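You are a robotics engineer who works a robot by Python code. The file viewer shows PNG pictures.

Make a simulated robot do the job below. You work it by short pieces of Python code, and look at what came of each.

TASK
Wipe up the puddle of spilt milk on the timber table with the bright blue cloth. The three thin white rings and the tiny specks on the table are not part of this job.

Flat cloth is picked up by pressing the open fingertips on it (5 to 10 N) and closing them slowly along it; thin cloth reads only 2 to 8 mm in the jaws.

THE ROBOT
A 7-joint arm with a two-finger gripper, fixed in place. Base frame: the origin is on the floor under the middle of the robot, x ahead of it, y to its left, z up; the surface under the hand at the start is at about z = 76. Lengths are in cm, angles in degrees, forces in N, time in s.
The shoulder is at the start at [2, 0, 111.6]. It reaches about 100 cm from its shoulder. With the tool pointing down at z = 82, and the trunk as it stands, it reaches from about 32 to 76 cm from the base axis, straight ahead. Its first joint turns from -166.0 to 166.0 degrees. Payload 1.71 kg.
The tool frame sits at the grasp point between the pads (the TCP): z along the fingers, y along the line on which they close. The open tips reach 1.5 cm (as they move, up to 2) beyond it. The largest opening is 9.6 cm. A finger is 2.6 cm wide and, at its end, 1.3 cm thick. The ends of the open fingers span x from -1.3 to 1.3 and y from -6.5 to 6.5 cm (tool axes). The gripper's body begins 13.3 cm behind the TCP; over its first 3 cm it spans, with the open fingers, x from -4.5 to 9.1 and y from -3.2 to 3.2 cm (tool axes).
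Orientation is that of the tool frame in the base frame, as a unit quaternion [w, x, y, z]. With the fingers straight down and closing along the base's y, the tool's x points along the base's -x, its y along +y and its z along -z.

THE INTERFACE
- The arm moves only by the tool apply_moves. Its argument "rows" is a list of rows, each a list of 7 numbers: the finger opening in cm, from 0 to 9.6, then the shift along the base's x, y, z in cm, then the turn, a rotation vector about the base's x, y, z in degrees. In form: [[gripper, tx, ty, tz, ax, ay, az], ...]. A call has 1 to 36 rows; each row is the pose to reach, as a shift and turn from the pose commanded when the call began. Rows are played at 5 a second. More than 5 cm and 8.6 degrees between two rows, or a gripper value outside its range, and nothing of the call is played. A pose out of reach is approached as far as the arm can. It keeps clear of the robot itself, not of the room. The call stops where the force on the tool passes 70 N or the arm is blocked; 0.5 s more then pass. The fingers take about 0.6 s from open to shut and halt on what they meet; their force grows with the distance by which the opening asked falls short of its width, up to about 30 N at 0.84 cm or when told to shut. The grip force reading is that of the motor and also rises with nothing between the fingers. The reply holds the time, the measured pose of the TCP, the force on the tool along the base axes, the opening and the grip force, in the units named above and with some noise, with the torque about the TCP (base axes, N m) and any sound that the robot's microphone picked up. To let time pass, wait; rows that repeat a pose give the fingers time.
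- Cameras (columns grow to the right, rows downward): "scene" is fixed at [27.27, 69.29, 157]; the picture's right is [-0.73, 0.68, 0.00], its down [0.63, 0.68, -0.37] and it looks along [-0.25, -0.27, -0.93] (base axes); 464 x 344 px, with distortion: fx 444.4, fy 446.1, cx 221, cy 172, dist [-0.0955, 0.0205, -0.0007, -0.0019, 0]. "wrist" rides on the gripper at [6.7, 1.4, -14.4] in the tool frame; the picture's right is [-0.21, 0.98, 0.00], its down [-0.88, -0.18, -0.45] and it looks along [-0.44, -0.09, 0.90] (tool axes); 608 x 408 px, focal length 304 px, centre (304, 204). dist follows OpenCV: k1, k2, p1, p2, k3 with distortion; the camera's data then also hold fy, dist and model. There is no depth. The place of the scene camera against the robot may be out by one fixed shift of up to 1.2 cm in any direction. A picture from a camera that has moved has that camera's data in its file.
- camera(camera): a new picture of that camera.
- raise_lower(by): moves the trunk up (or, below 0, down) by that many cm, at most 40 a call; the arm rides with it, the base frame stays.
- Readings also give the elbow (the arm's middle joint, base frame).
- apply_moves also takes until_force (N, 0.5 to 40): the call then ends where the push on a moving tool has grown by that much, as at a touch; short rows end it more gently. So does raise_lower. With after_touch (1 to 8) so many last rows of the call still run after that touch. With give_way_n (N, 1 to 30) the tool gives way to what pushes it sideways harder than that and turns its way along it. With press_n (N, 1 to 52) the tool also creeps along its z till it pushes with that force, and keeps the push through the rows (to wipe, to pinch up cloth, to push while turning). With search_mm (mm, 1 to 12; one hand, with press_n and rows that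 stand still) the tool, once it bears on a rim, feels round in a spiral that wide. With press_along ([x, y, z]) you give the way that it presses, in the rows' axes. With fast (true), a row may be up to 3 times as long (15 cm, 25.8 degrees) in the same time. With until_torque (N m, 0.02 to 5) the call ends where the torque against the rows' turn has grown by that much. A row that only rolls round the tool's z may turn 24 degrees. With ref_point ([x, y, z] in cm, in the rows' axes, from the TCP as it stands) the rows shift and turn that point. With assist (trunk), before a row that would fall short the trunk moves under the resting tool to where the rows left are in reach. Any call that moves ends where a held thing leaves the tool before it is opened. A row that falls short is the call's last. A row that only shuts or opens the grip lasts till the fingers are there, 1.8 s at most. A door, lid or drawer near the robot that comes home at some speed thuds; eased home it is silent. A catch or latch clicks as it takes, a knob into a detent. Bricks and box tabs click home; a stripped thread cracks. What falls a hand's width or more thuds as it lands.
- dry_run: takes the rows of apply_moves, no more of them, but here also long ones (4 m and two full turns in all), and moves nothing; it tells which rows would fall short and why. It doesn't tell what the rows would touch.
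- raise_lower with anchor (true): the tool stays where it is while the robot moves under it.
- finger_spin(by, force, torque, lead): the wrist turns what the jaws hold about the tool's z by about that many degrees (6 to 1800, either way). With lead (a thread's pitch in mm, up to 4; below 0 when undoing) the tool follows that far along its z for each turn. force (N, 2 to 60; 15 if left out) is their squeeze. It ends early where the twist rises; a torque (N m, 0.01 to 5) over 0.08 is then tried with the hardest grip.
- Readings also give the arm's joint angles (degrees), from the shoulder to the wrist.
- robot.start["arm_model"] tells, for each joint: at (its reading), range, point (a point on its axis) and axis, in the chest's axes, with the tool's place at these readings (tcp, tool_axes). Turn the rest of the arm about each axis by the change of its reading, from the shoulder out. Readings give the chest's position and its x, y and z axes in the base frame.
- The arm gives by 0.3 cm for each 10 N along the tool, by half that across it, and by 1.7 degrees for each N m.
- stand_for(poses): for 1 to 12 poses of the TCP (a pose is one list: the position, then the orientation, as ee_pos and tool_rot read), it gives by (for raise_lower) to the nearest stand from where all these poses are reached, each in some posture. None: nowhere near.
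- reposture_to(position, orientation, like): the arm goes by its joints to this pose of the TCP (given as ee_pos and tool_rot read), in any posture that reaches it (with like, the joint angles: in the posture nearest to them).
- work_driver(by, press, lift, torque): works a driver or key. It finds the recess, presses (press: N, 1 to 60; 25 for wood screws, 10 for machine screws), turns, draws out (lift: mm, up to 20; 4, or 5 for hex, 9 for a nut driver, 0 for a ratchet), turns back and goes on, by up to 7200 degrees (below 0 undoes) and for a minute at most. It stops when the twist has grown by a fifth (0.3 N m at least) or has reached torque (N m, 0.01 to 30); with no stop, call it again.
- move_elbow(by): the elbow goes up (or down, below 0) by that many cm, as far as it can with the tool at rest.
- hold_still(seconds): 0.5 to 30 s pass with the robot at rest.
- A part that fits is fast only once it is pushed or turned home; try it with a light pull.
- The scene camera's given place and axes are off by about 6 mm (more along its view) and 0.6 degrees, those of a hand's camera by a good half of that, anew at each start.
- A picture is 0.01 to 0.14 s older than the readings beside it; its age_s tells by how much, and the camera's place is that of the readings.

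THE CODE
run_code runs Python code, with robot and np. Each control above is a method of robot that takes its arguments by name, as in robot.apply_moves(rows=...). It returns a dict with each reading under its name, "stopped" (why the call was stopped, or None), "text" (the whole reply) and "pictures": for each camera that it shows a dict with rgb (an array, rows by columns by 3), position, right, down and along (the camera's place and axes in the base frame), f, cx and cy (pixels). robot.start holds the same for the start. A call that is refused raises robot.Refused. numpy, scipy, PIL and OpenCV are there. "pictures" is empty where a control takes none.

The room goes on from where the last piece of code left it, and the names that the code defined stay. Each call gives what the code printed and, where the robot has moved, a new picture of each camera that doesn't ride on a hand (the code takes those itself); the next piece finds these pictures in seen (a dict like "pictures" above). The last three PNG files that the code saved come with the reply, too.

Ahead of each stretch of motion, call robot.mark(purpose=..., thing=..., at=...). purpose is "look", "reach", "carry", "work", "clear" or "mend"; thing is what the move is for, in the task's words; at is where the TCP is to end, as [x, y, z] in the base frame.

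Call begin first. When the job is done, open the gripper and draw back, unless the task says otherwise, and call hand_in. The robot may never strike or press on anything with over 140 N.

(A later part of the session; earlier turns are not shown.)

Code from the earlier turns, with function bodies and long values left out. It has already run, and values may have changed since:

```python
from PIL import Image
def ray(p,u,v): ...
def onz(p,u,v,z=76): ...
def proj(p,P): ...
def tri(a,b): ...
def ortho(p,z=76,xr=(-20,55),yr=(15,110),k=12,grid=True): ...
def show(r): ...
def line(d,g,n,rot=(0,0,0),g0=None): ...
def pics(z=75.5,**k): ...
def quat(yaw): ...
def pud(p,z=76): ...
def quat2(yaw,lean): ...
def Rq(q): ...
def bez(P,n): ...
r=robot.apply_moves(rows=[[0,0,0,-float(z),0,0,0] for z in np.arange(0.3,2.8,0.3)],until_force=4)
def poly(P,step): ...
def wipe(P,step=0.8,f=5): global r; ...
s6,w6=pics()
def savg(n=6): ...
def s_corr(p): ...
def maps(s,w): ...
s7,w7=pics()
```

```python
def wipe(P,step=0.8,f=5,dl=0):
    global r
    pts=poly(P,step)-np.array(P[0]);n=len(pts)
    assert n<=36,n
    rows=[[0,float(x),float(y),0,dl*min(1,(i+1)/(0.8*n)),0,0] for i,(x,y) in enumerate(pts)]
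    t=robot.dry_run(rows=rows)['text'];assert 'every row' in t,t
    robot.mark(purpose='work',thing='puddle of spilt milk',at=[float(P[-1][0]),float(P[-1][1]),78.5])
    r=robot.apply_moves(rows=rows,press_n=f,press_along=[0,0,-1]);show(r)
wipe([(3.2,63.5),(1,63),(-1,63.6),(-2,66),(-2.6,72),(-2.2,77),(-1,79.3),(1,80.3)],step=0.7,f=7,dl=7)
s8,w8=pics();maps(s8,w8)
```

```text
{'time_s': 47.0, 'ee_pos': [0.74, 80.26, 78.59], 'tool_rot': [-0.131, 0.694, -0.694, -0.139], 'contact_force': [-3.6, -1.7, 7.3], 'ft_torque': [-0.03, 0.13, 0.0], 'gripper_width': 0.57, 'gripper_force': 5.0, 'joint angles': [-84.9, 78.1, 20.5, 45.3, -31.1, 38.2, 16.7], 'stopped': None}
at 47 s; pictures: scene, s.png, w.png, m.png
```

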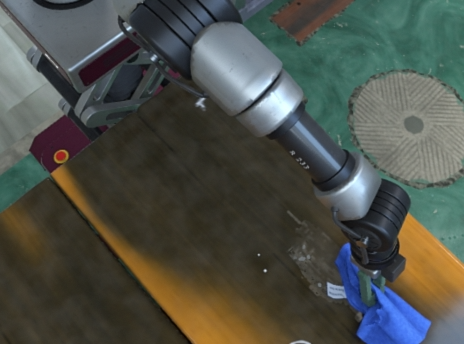

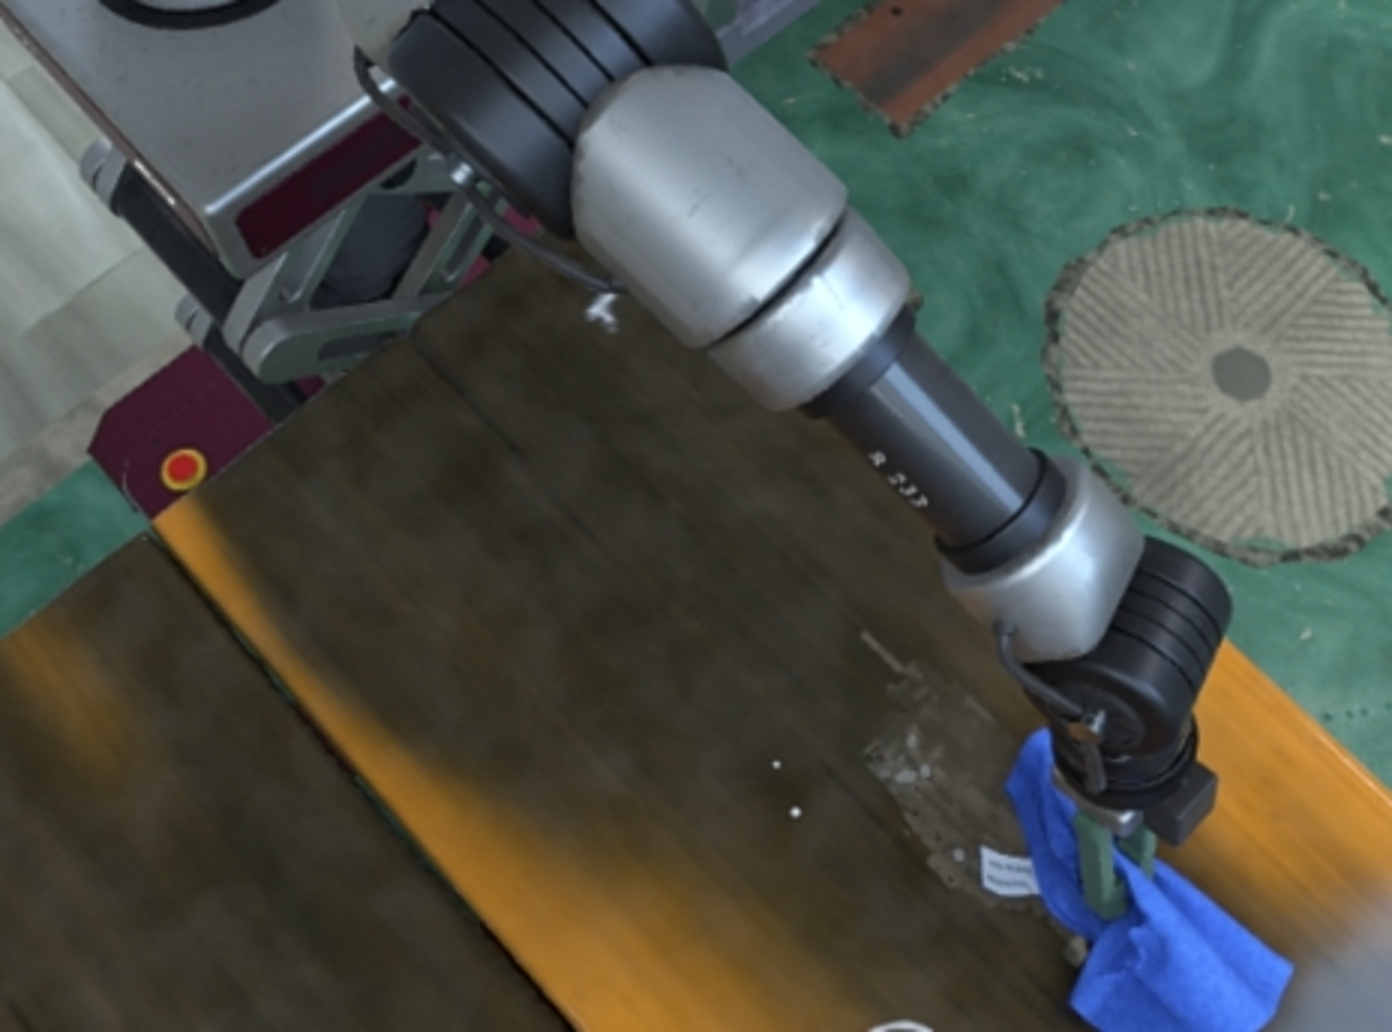

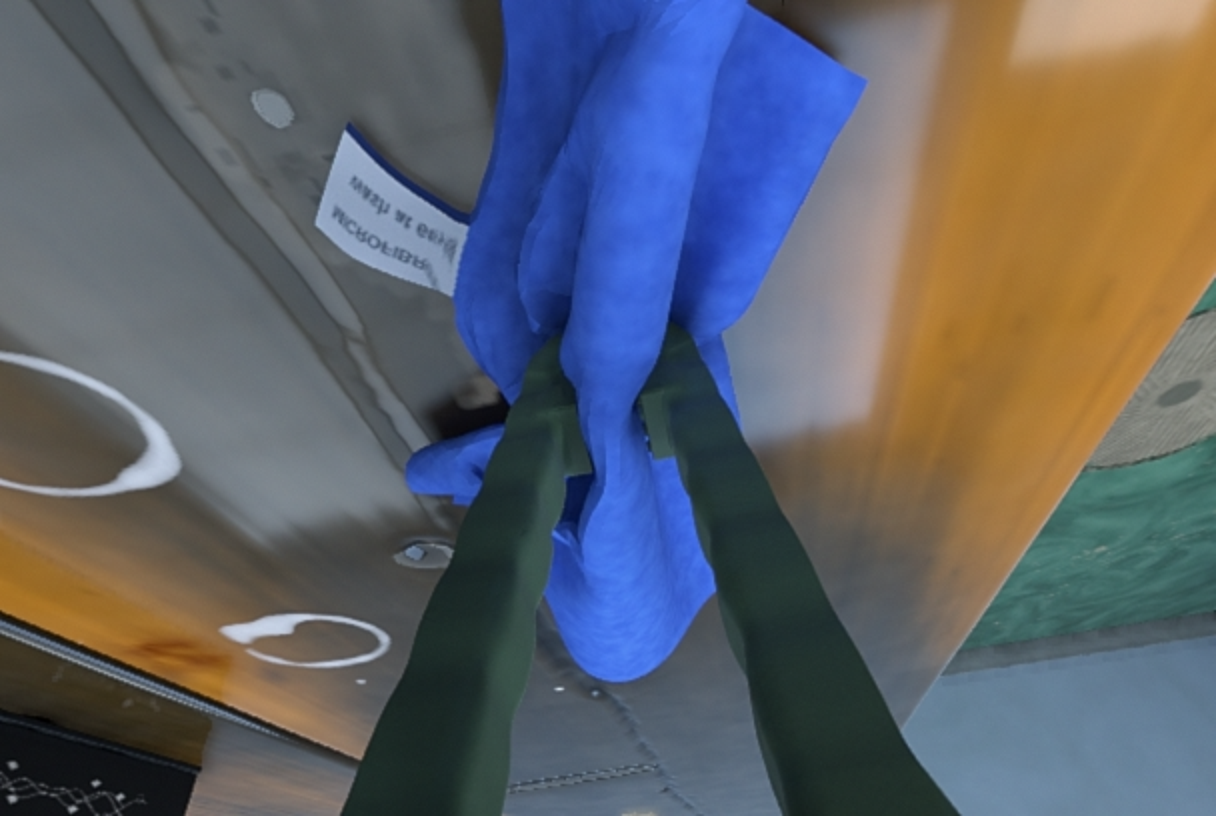

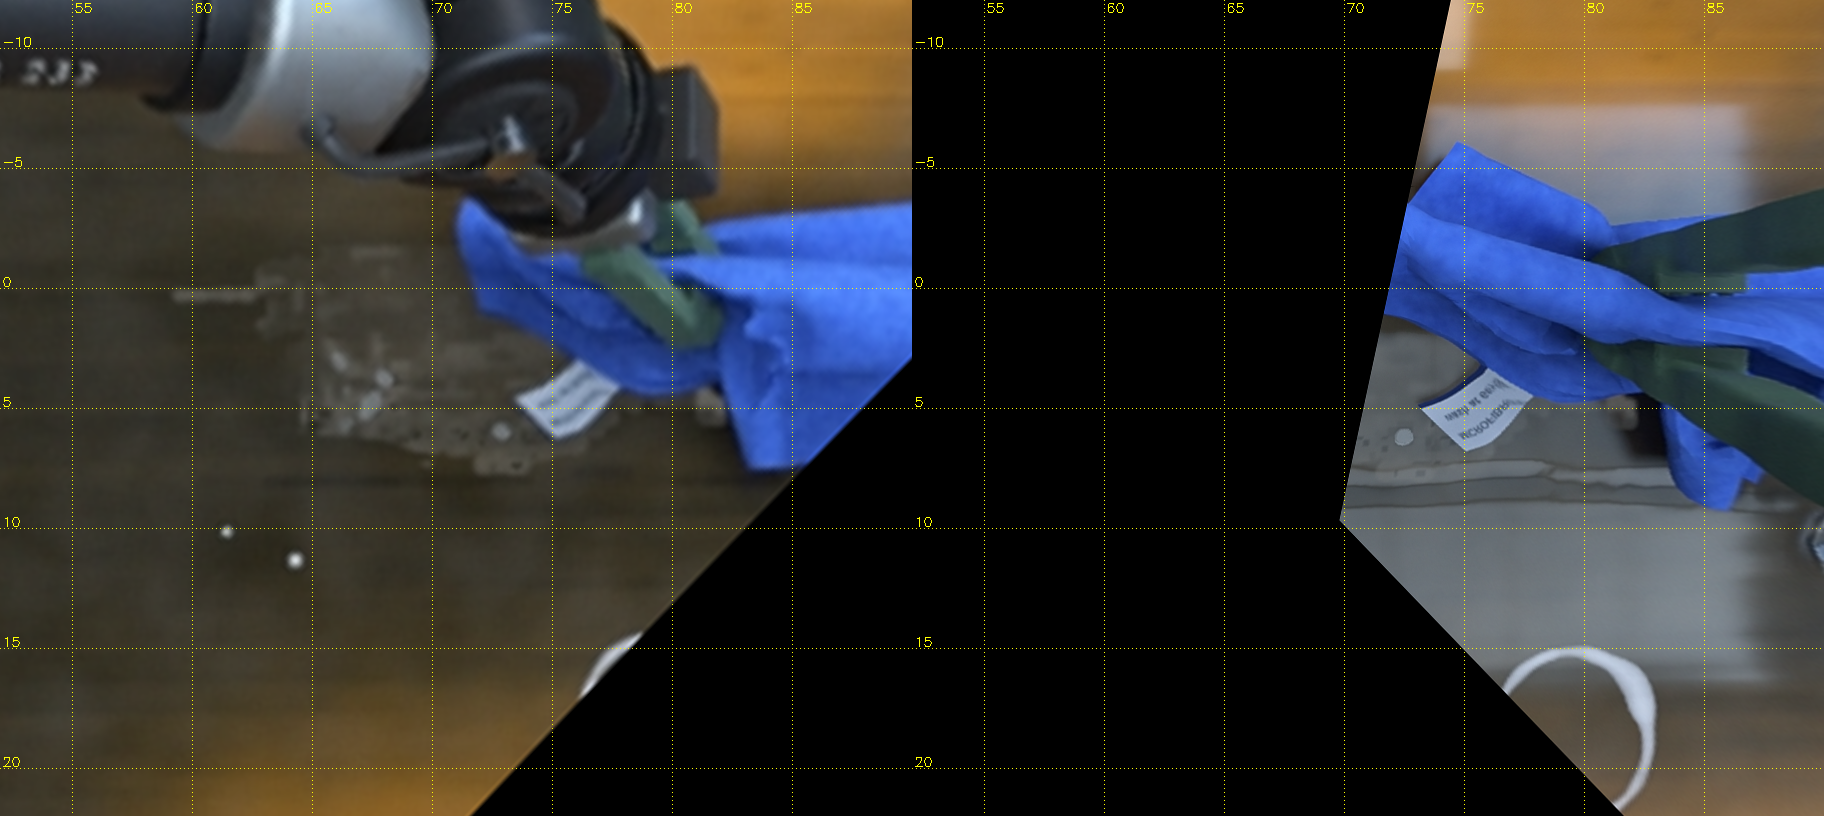

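```python
wipe([(1,80.3),(3,81.5),(4.8,81.6),(5.7,80),(6.5,74),(6.2,69),(5,65.5),(3.8,64)],step=0.65,f=7,dl=0)
s9,w9=pics();maps(s9,w9)
```

```text
{'time_s': 54.4, 'ee_pos': [3.95, 64.18, 78.53], 'tool_rot': [-0.136, 0.694, -0.693, -0.139], 'contact_force': [1.7, 2.3, 8.9], 'ft_torque': [0.05, 0.02, -0.05], 'gripper_width': 0.5, 'gripper_force': 3.7, 'joint angles': [-87.5, 56.4, 3.1, 96.6, -30.7, 5.2, 28.6], 'stopped': None}
at 54 s; pictures: scene, s.png, w.png, m.png
```

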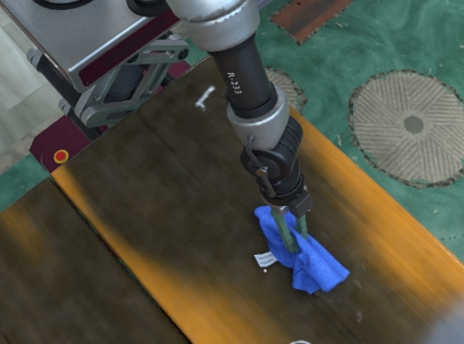

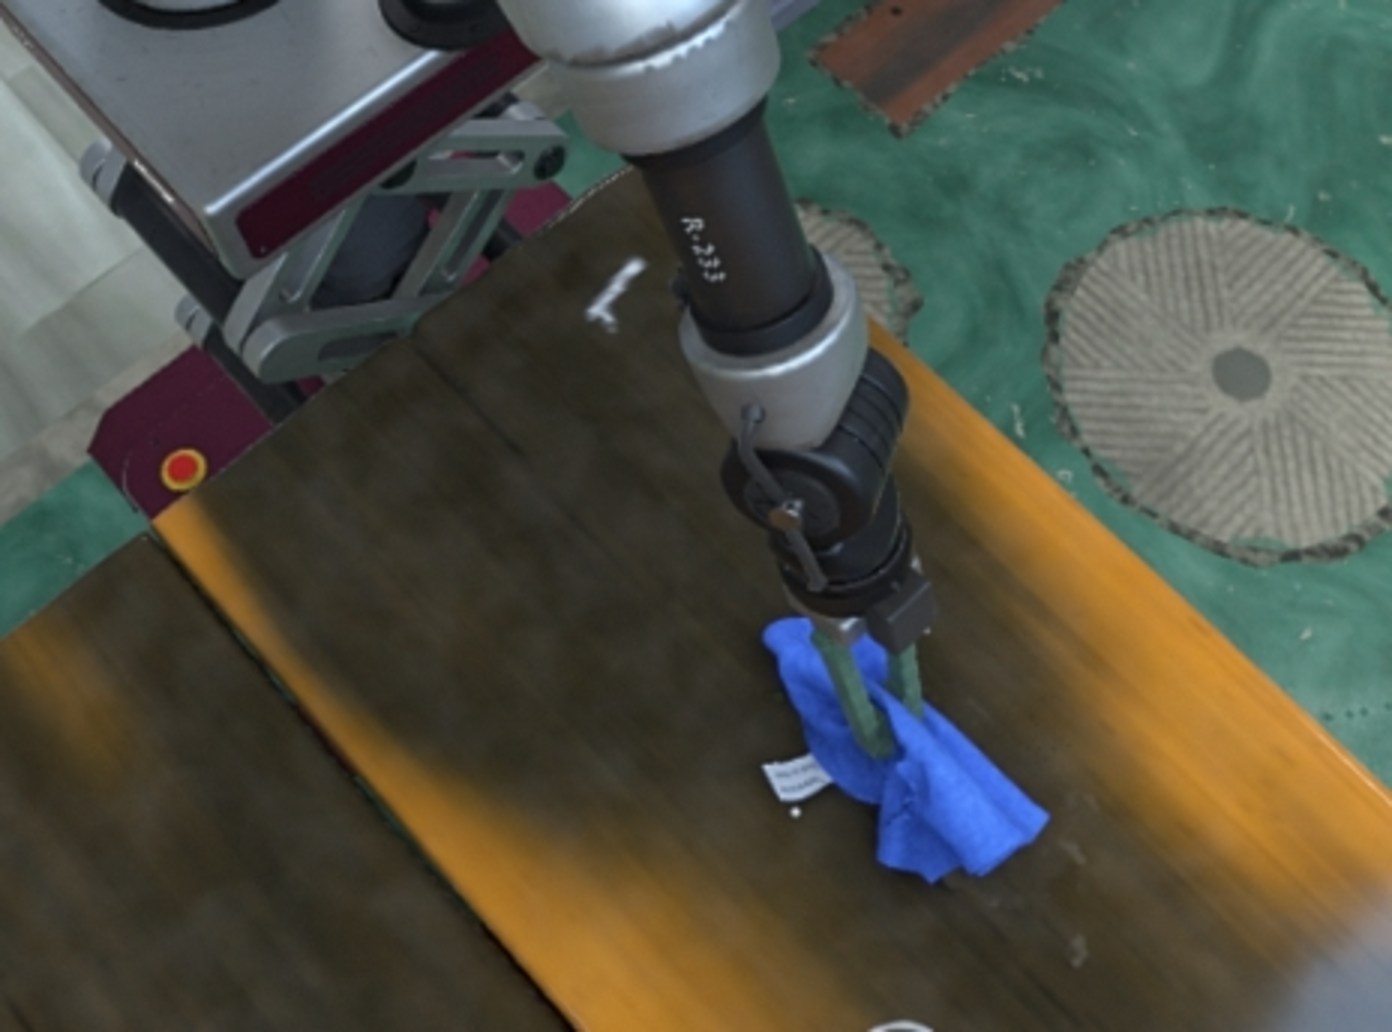

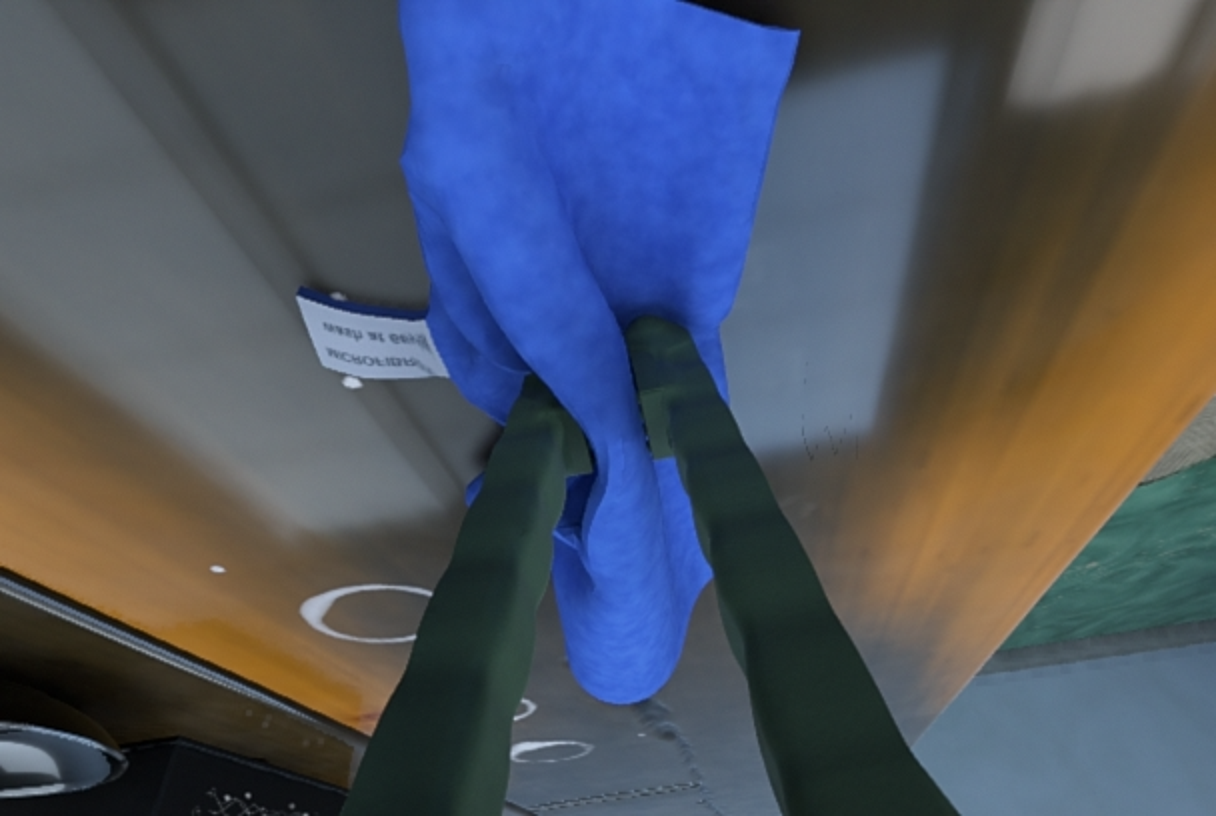

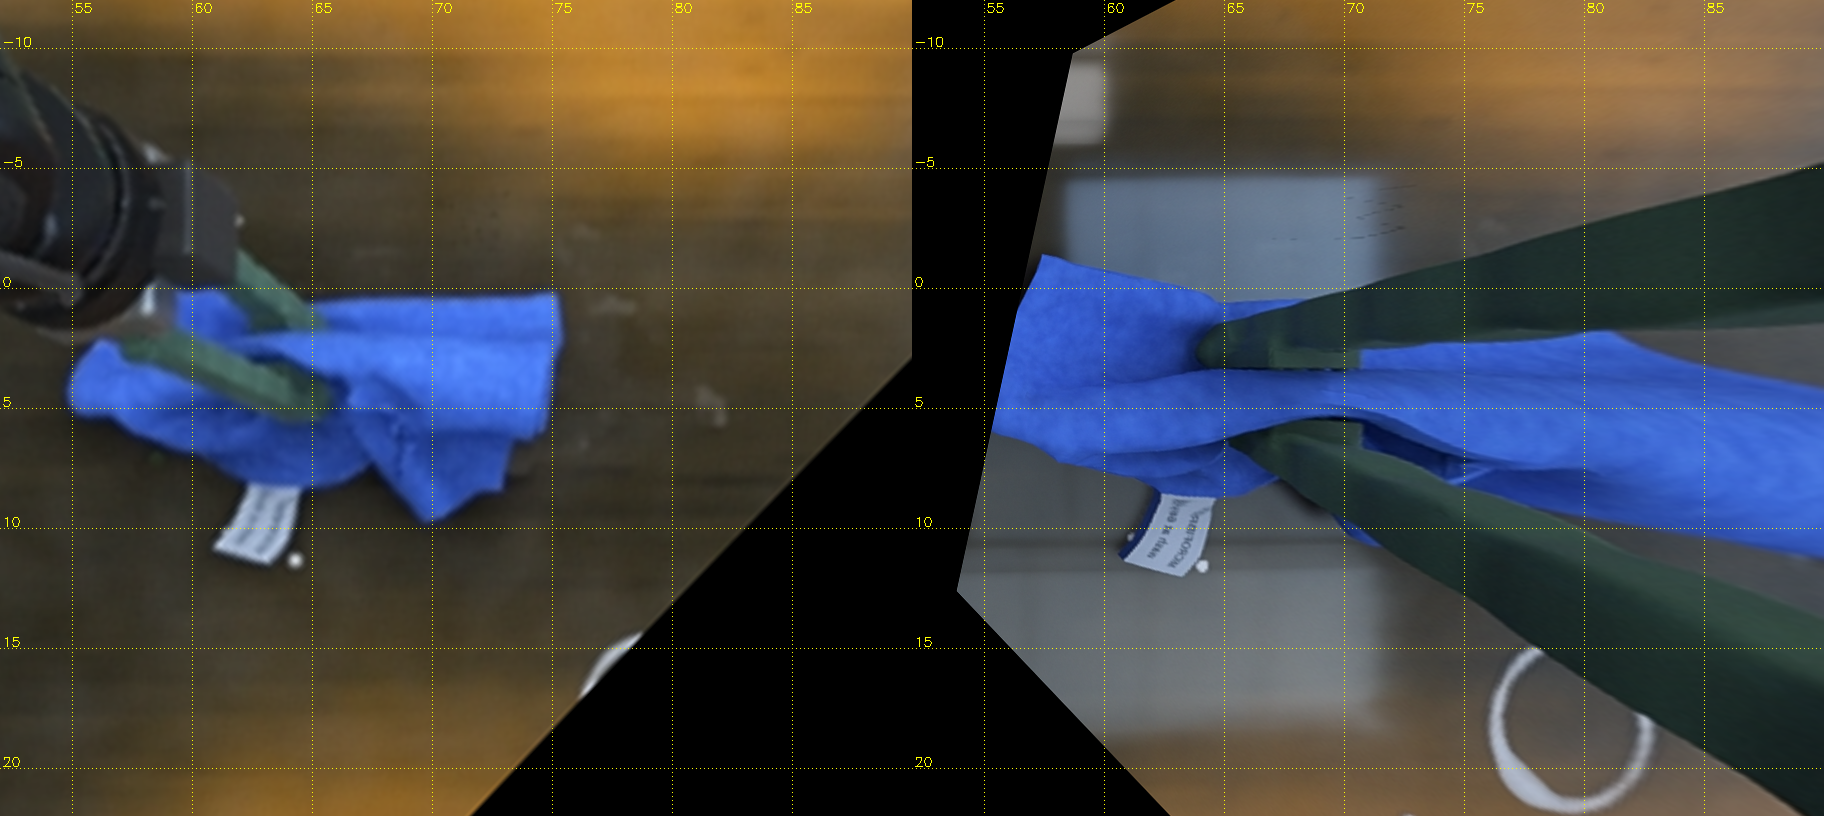

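```python
wipe([(3.8,64),(2.5,62.3),(1,62),(0.3,63.2),(1.2,68),(1,73),(0,77),(0.6,80),(2.3,82),(4,82.6)],step=0.8,f=7,dl=3)
s10,w10=pics();maps(savg(),w10)
```

```text
{'time_s': 56.1, 'ee_pos': [2.28, 62.39, 78.52], 'tool_rot': [0.137, -0.692, 0.694, 0.14], 'contact_force': [2.6, 0.9, 6.7], 'ft_torque': [0.04, 0.01, -0.02], 'gripper_width': 0.5, 'gripper_force': 4.1, 'joint angles': [-90.9, 55.1, 0.7, 100.8, -46.7, 2.3, 47.4], 'stopped': None}
at 56 s; pictures: scene, s.png, w.png, m.png
```

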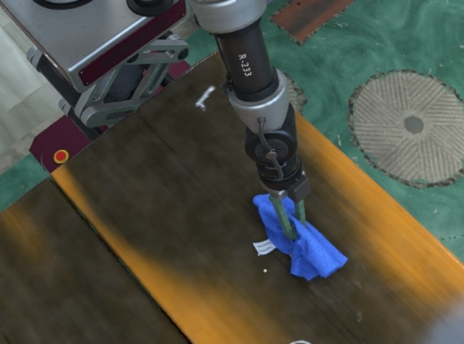

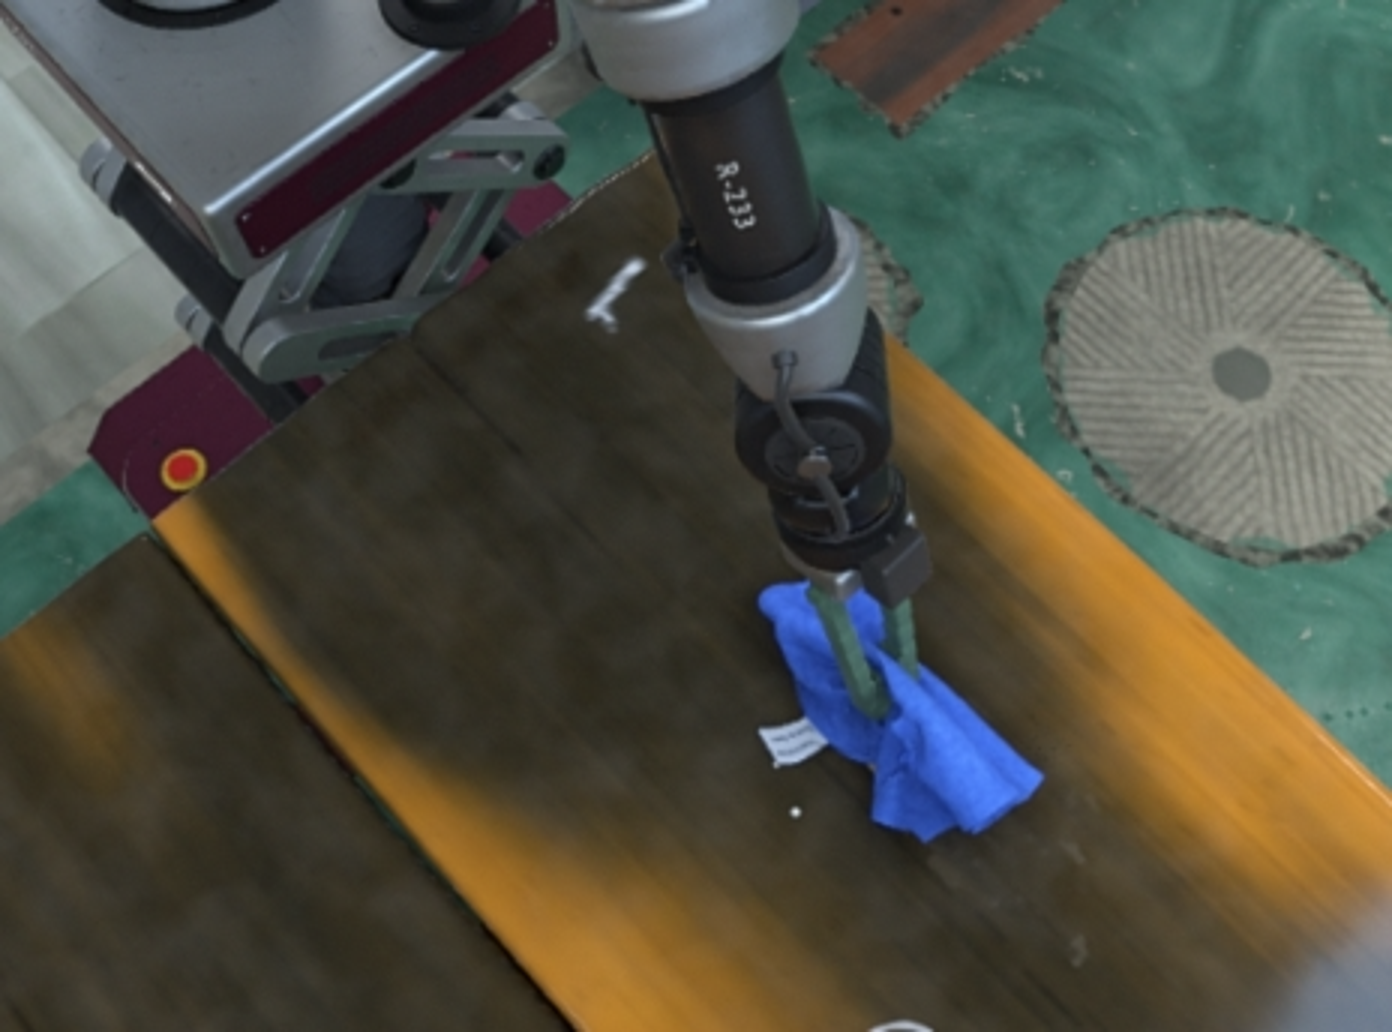

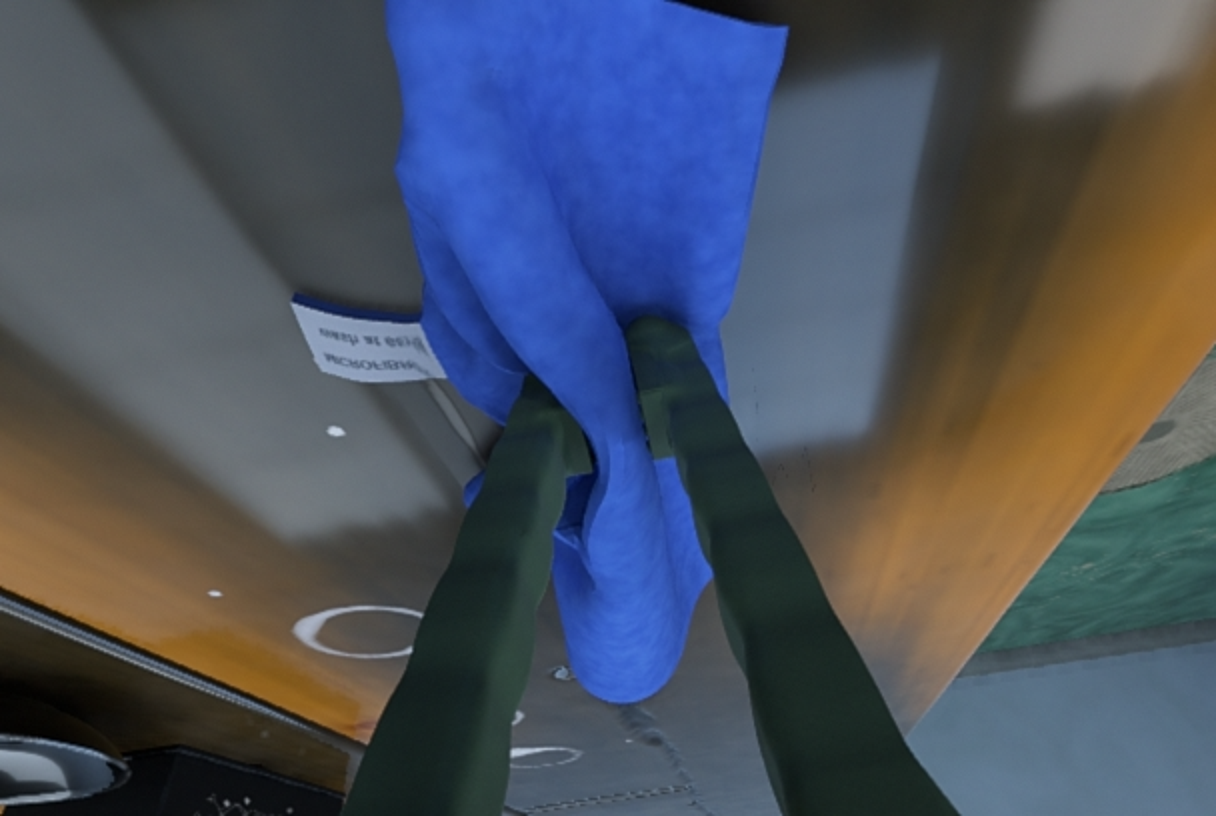

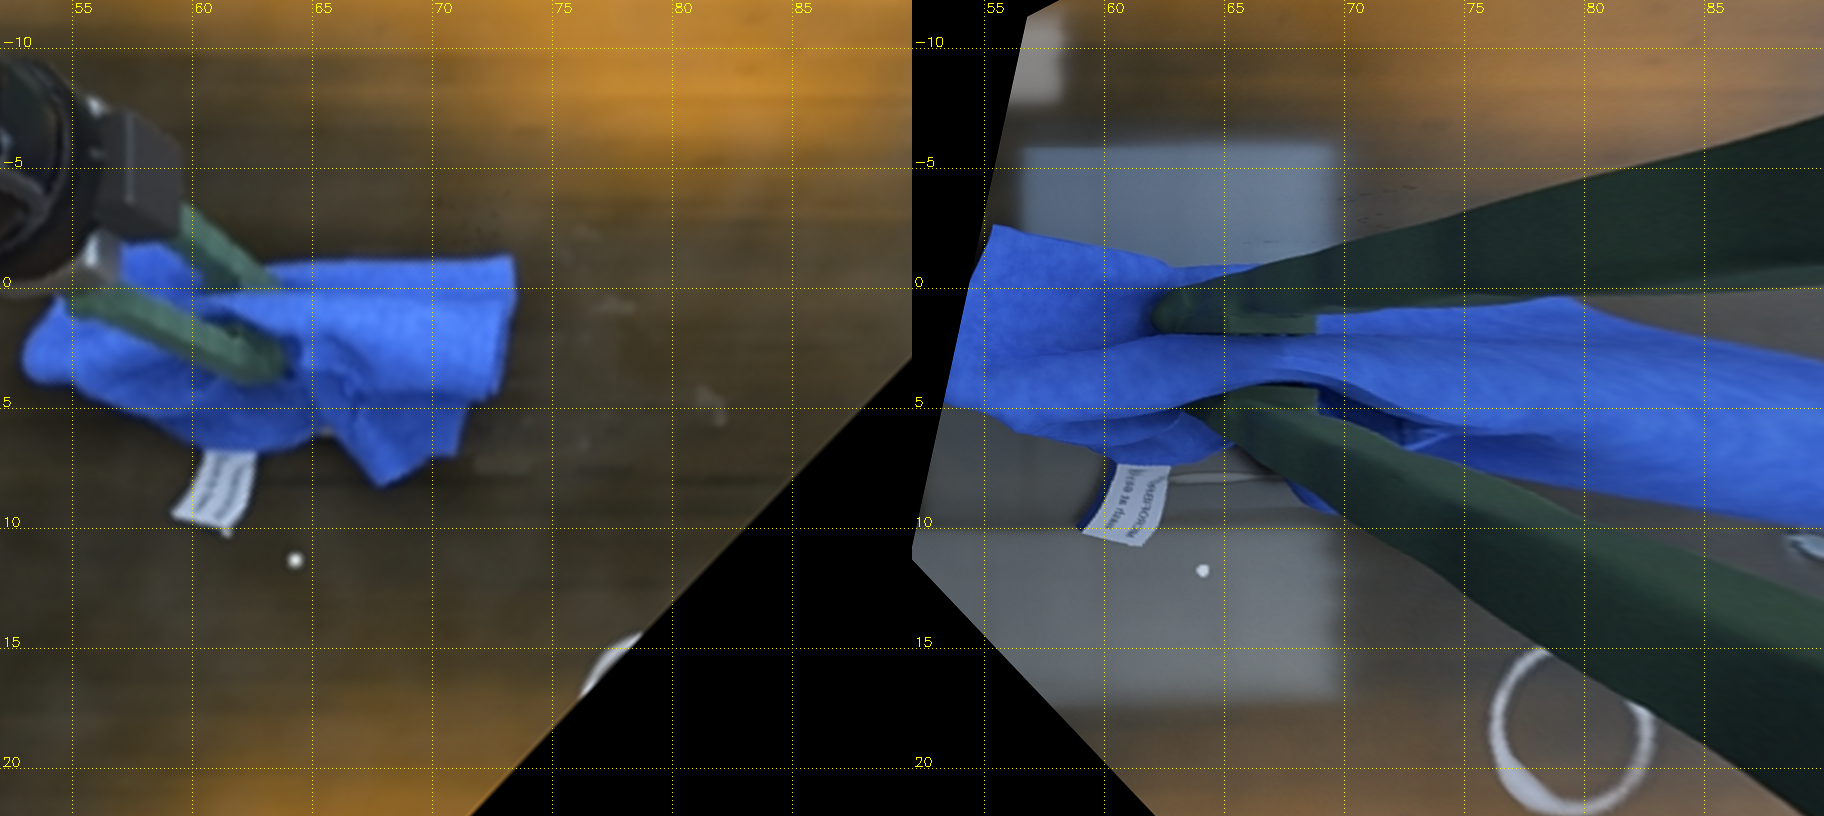

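```python
print(r['text'])
```

```text
time_s: 56.1
ee_pos: [2.28, 62.39, 78.52]
tool_rot: [0.137, -0.692, 0.694, 0.14]
contact_force: [2.6, 0.9, 6.7]
ft_torque: [0.04, 0.01, -0.02]
gripper_width: 0.5
gripper_force: 4.1
joint angles: [-90.9, 55.1, 0.7, 100.8, -46.7, 2.3, 47.4]
elbow: [1.61, 35.26, 131.56]
out of reach, approached as far as the arm can: row 4 (row 4: the arm would meet the robot's body; short by 0.6 cm and 0.0 degrees)
joints allow a turn about the tool's z of: [0.0, -250.0]
trunk travel left (down, up): [-19.5, 19.1]
chest position: [1.84, -0.01, 111.43]
chest axes: [[0.9999, 0.0, -0.0163], [0.0, 1.0, 0.0002], [0.0163, -0.0002, 0.9999]]
at 56 s; pictures: none, as the robot has not moved
```

```python
def wipe(P,step=0.8,f=5,lean=None):
    global r
    pts=poly(P,step)-np.array(P[0]);n=len(pts)
    assert n<=36,n
    L=np.zeros(n) if lean is None else np.interp(np.arange(1,n+1)/n,*zip(*lean))
    rows=[[0,float(x),float(y),0,float(L[i]),0,0] for i,(x,y) in enumerate(pts)]
    t=robot.dry_run(rows=rows)['text'];assert 'every row' in t,t
    robot.mark(purpose='work',thing='puddle of spilt milk',at=[float(P[-1][0]),float(P[-1][1]),78.5])
    r=robot.apply_moves(rows=rows,press_n=f,press_along=[0,0,-1]);print(r['text'])
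wipe([(2.2,62.4),(1.9,64),(1.5,68),(0.8,73),(0,77),(0.6,80),(2.3,82),(4,82.6)],step=0.75,f=7,lean=[(0,0),(0.2,-2),(0.5,-1),(0.9,3),(1,3)])
s10,w10=pics();maps(savg(),w10)
```

```text
time_s: 62.5
ee_pos: [3.72, 82.42, 78.56]
tool_rot: [0.153, -0.688, 0.692, 0.157]
contact_force: [-2.7, -1.7, 7.9]
ft_torque: [-0.02, 0.13, 0.05]
gripper_width: 0.57
gripper_force: 5.0
joint angles: [-81.2, 81.8, 28.3, 39.9, -40.1, 38.9, 16.6]
elbow: [6.49, 40.09, 113.91]
joints allow a turn about the tool's z of: [170.0, -190.0]
trunk travel left (down, up): [-19.5, 19.1]
chest position: [1.84, -0.03, 111.43]
chest axes: [[0.9999, 0.0, -0.0163], [0.0, 1.0, 0.0005], [0.0163, -0.0005, 0.9999]]
at 63 s; pictures: scene, s.png, w.png, m.png
```

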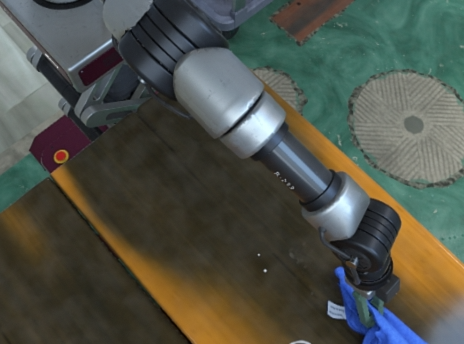

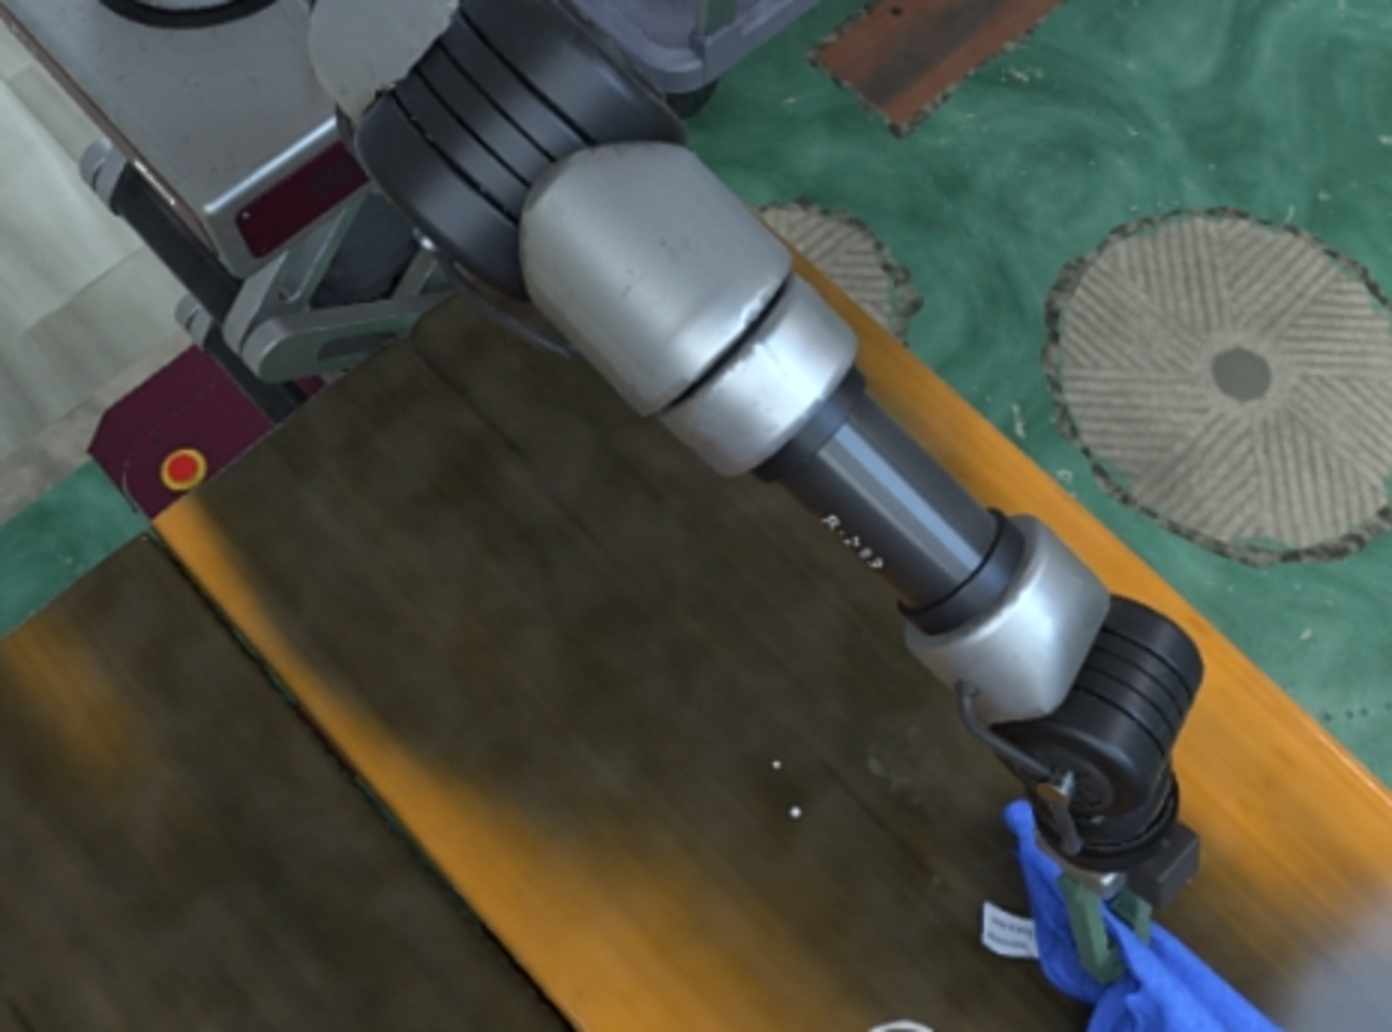

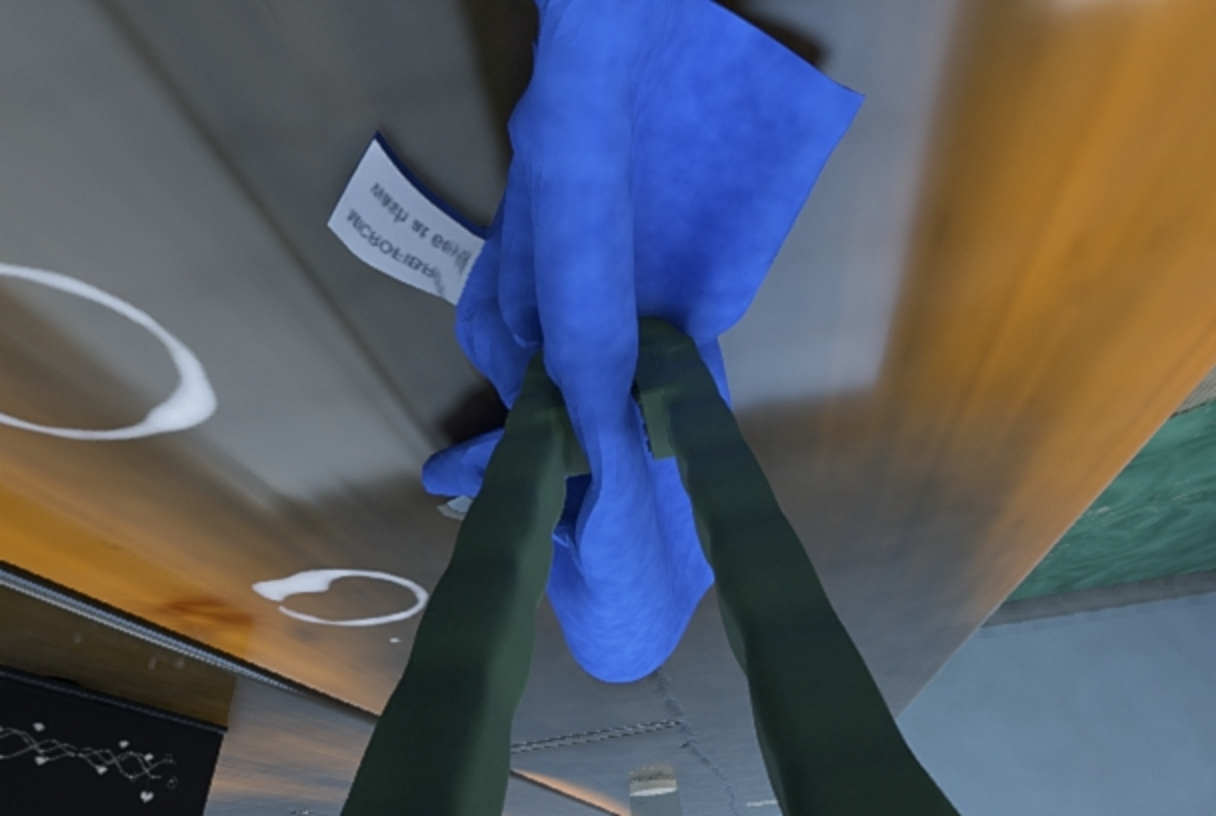

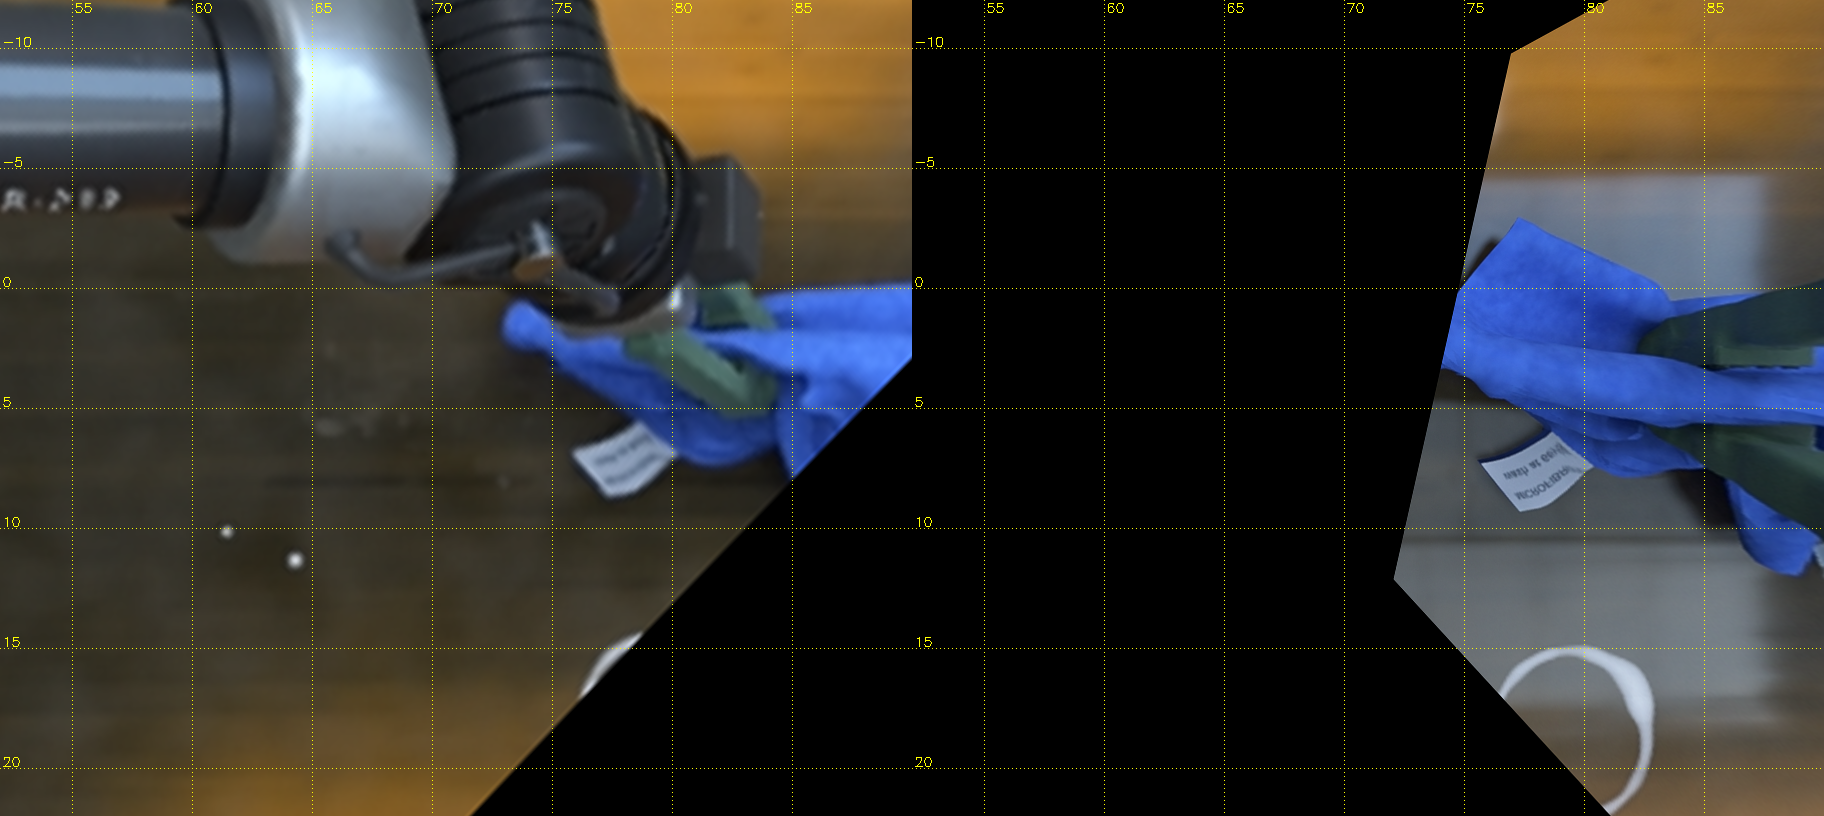

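```python
wipe([(4,82.6),(5.3,82.2),(6.2,80),(7.2,74),(6.8,70),(5.6,66),(4.6,63.5),(3,62.3)],step=0.65,f=7,lean=[(0,0),(0.2,0),(1,-12)])
s11,w11=pics();maps(savg(),w11)
```

```text
time_s: 69.9
ee_pos: [3.0, 62.14, 78.47]
tool_rot: [0.084, -0.7, 0.703, 0.086]
contact_force: [2.6, 1.3, 6.6]
ft_torque: [0.04, 0.02, -0.03]
gripper_width: 0.49
gripper_force: 4.0
joint angles: [-80.1, 57.7, 15.7, 93.1, -40.3, 20.5, 34.0]
elbow: [7.05, 35.73, 130.2]
joints allow a turn about the tool's z of: [80.0, -220.0]
trunk travel left (down, up): [-19.5, 19.1]
chest position: [1.84, -0.02, 111.43]
chest axes: [[0.9999, 0.0, -0.0162], [0.0, 1.0, 0.0003], [0.0162, -0.0003, 0.9999]]
at 70 s; pictures: scene, s.png, w.png, m.png
```

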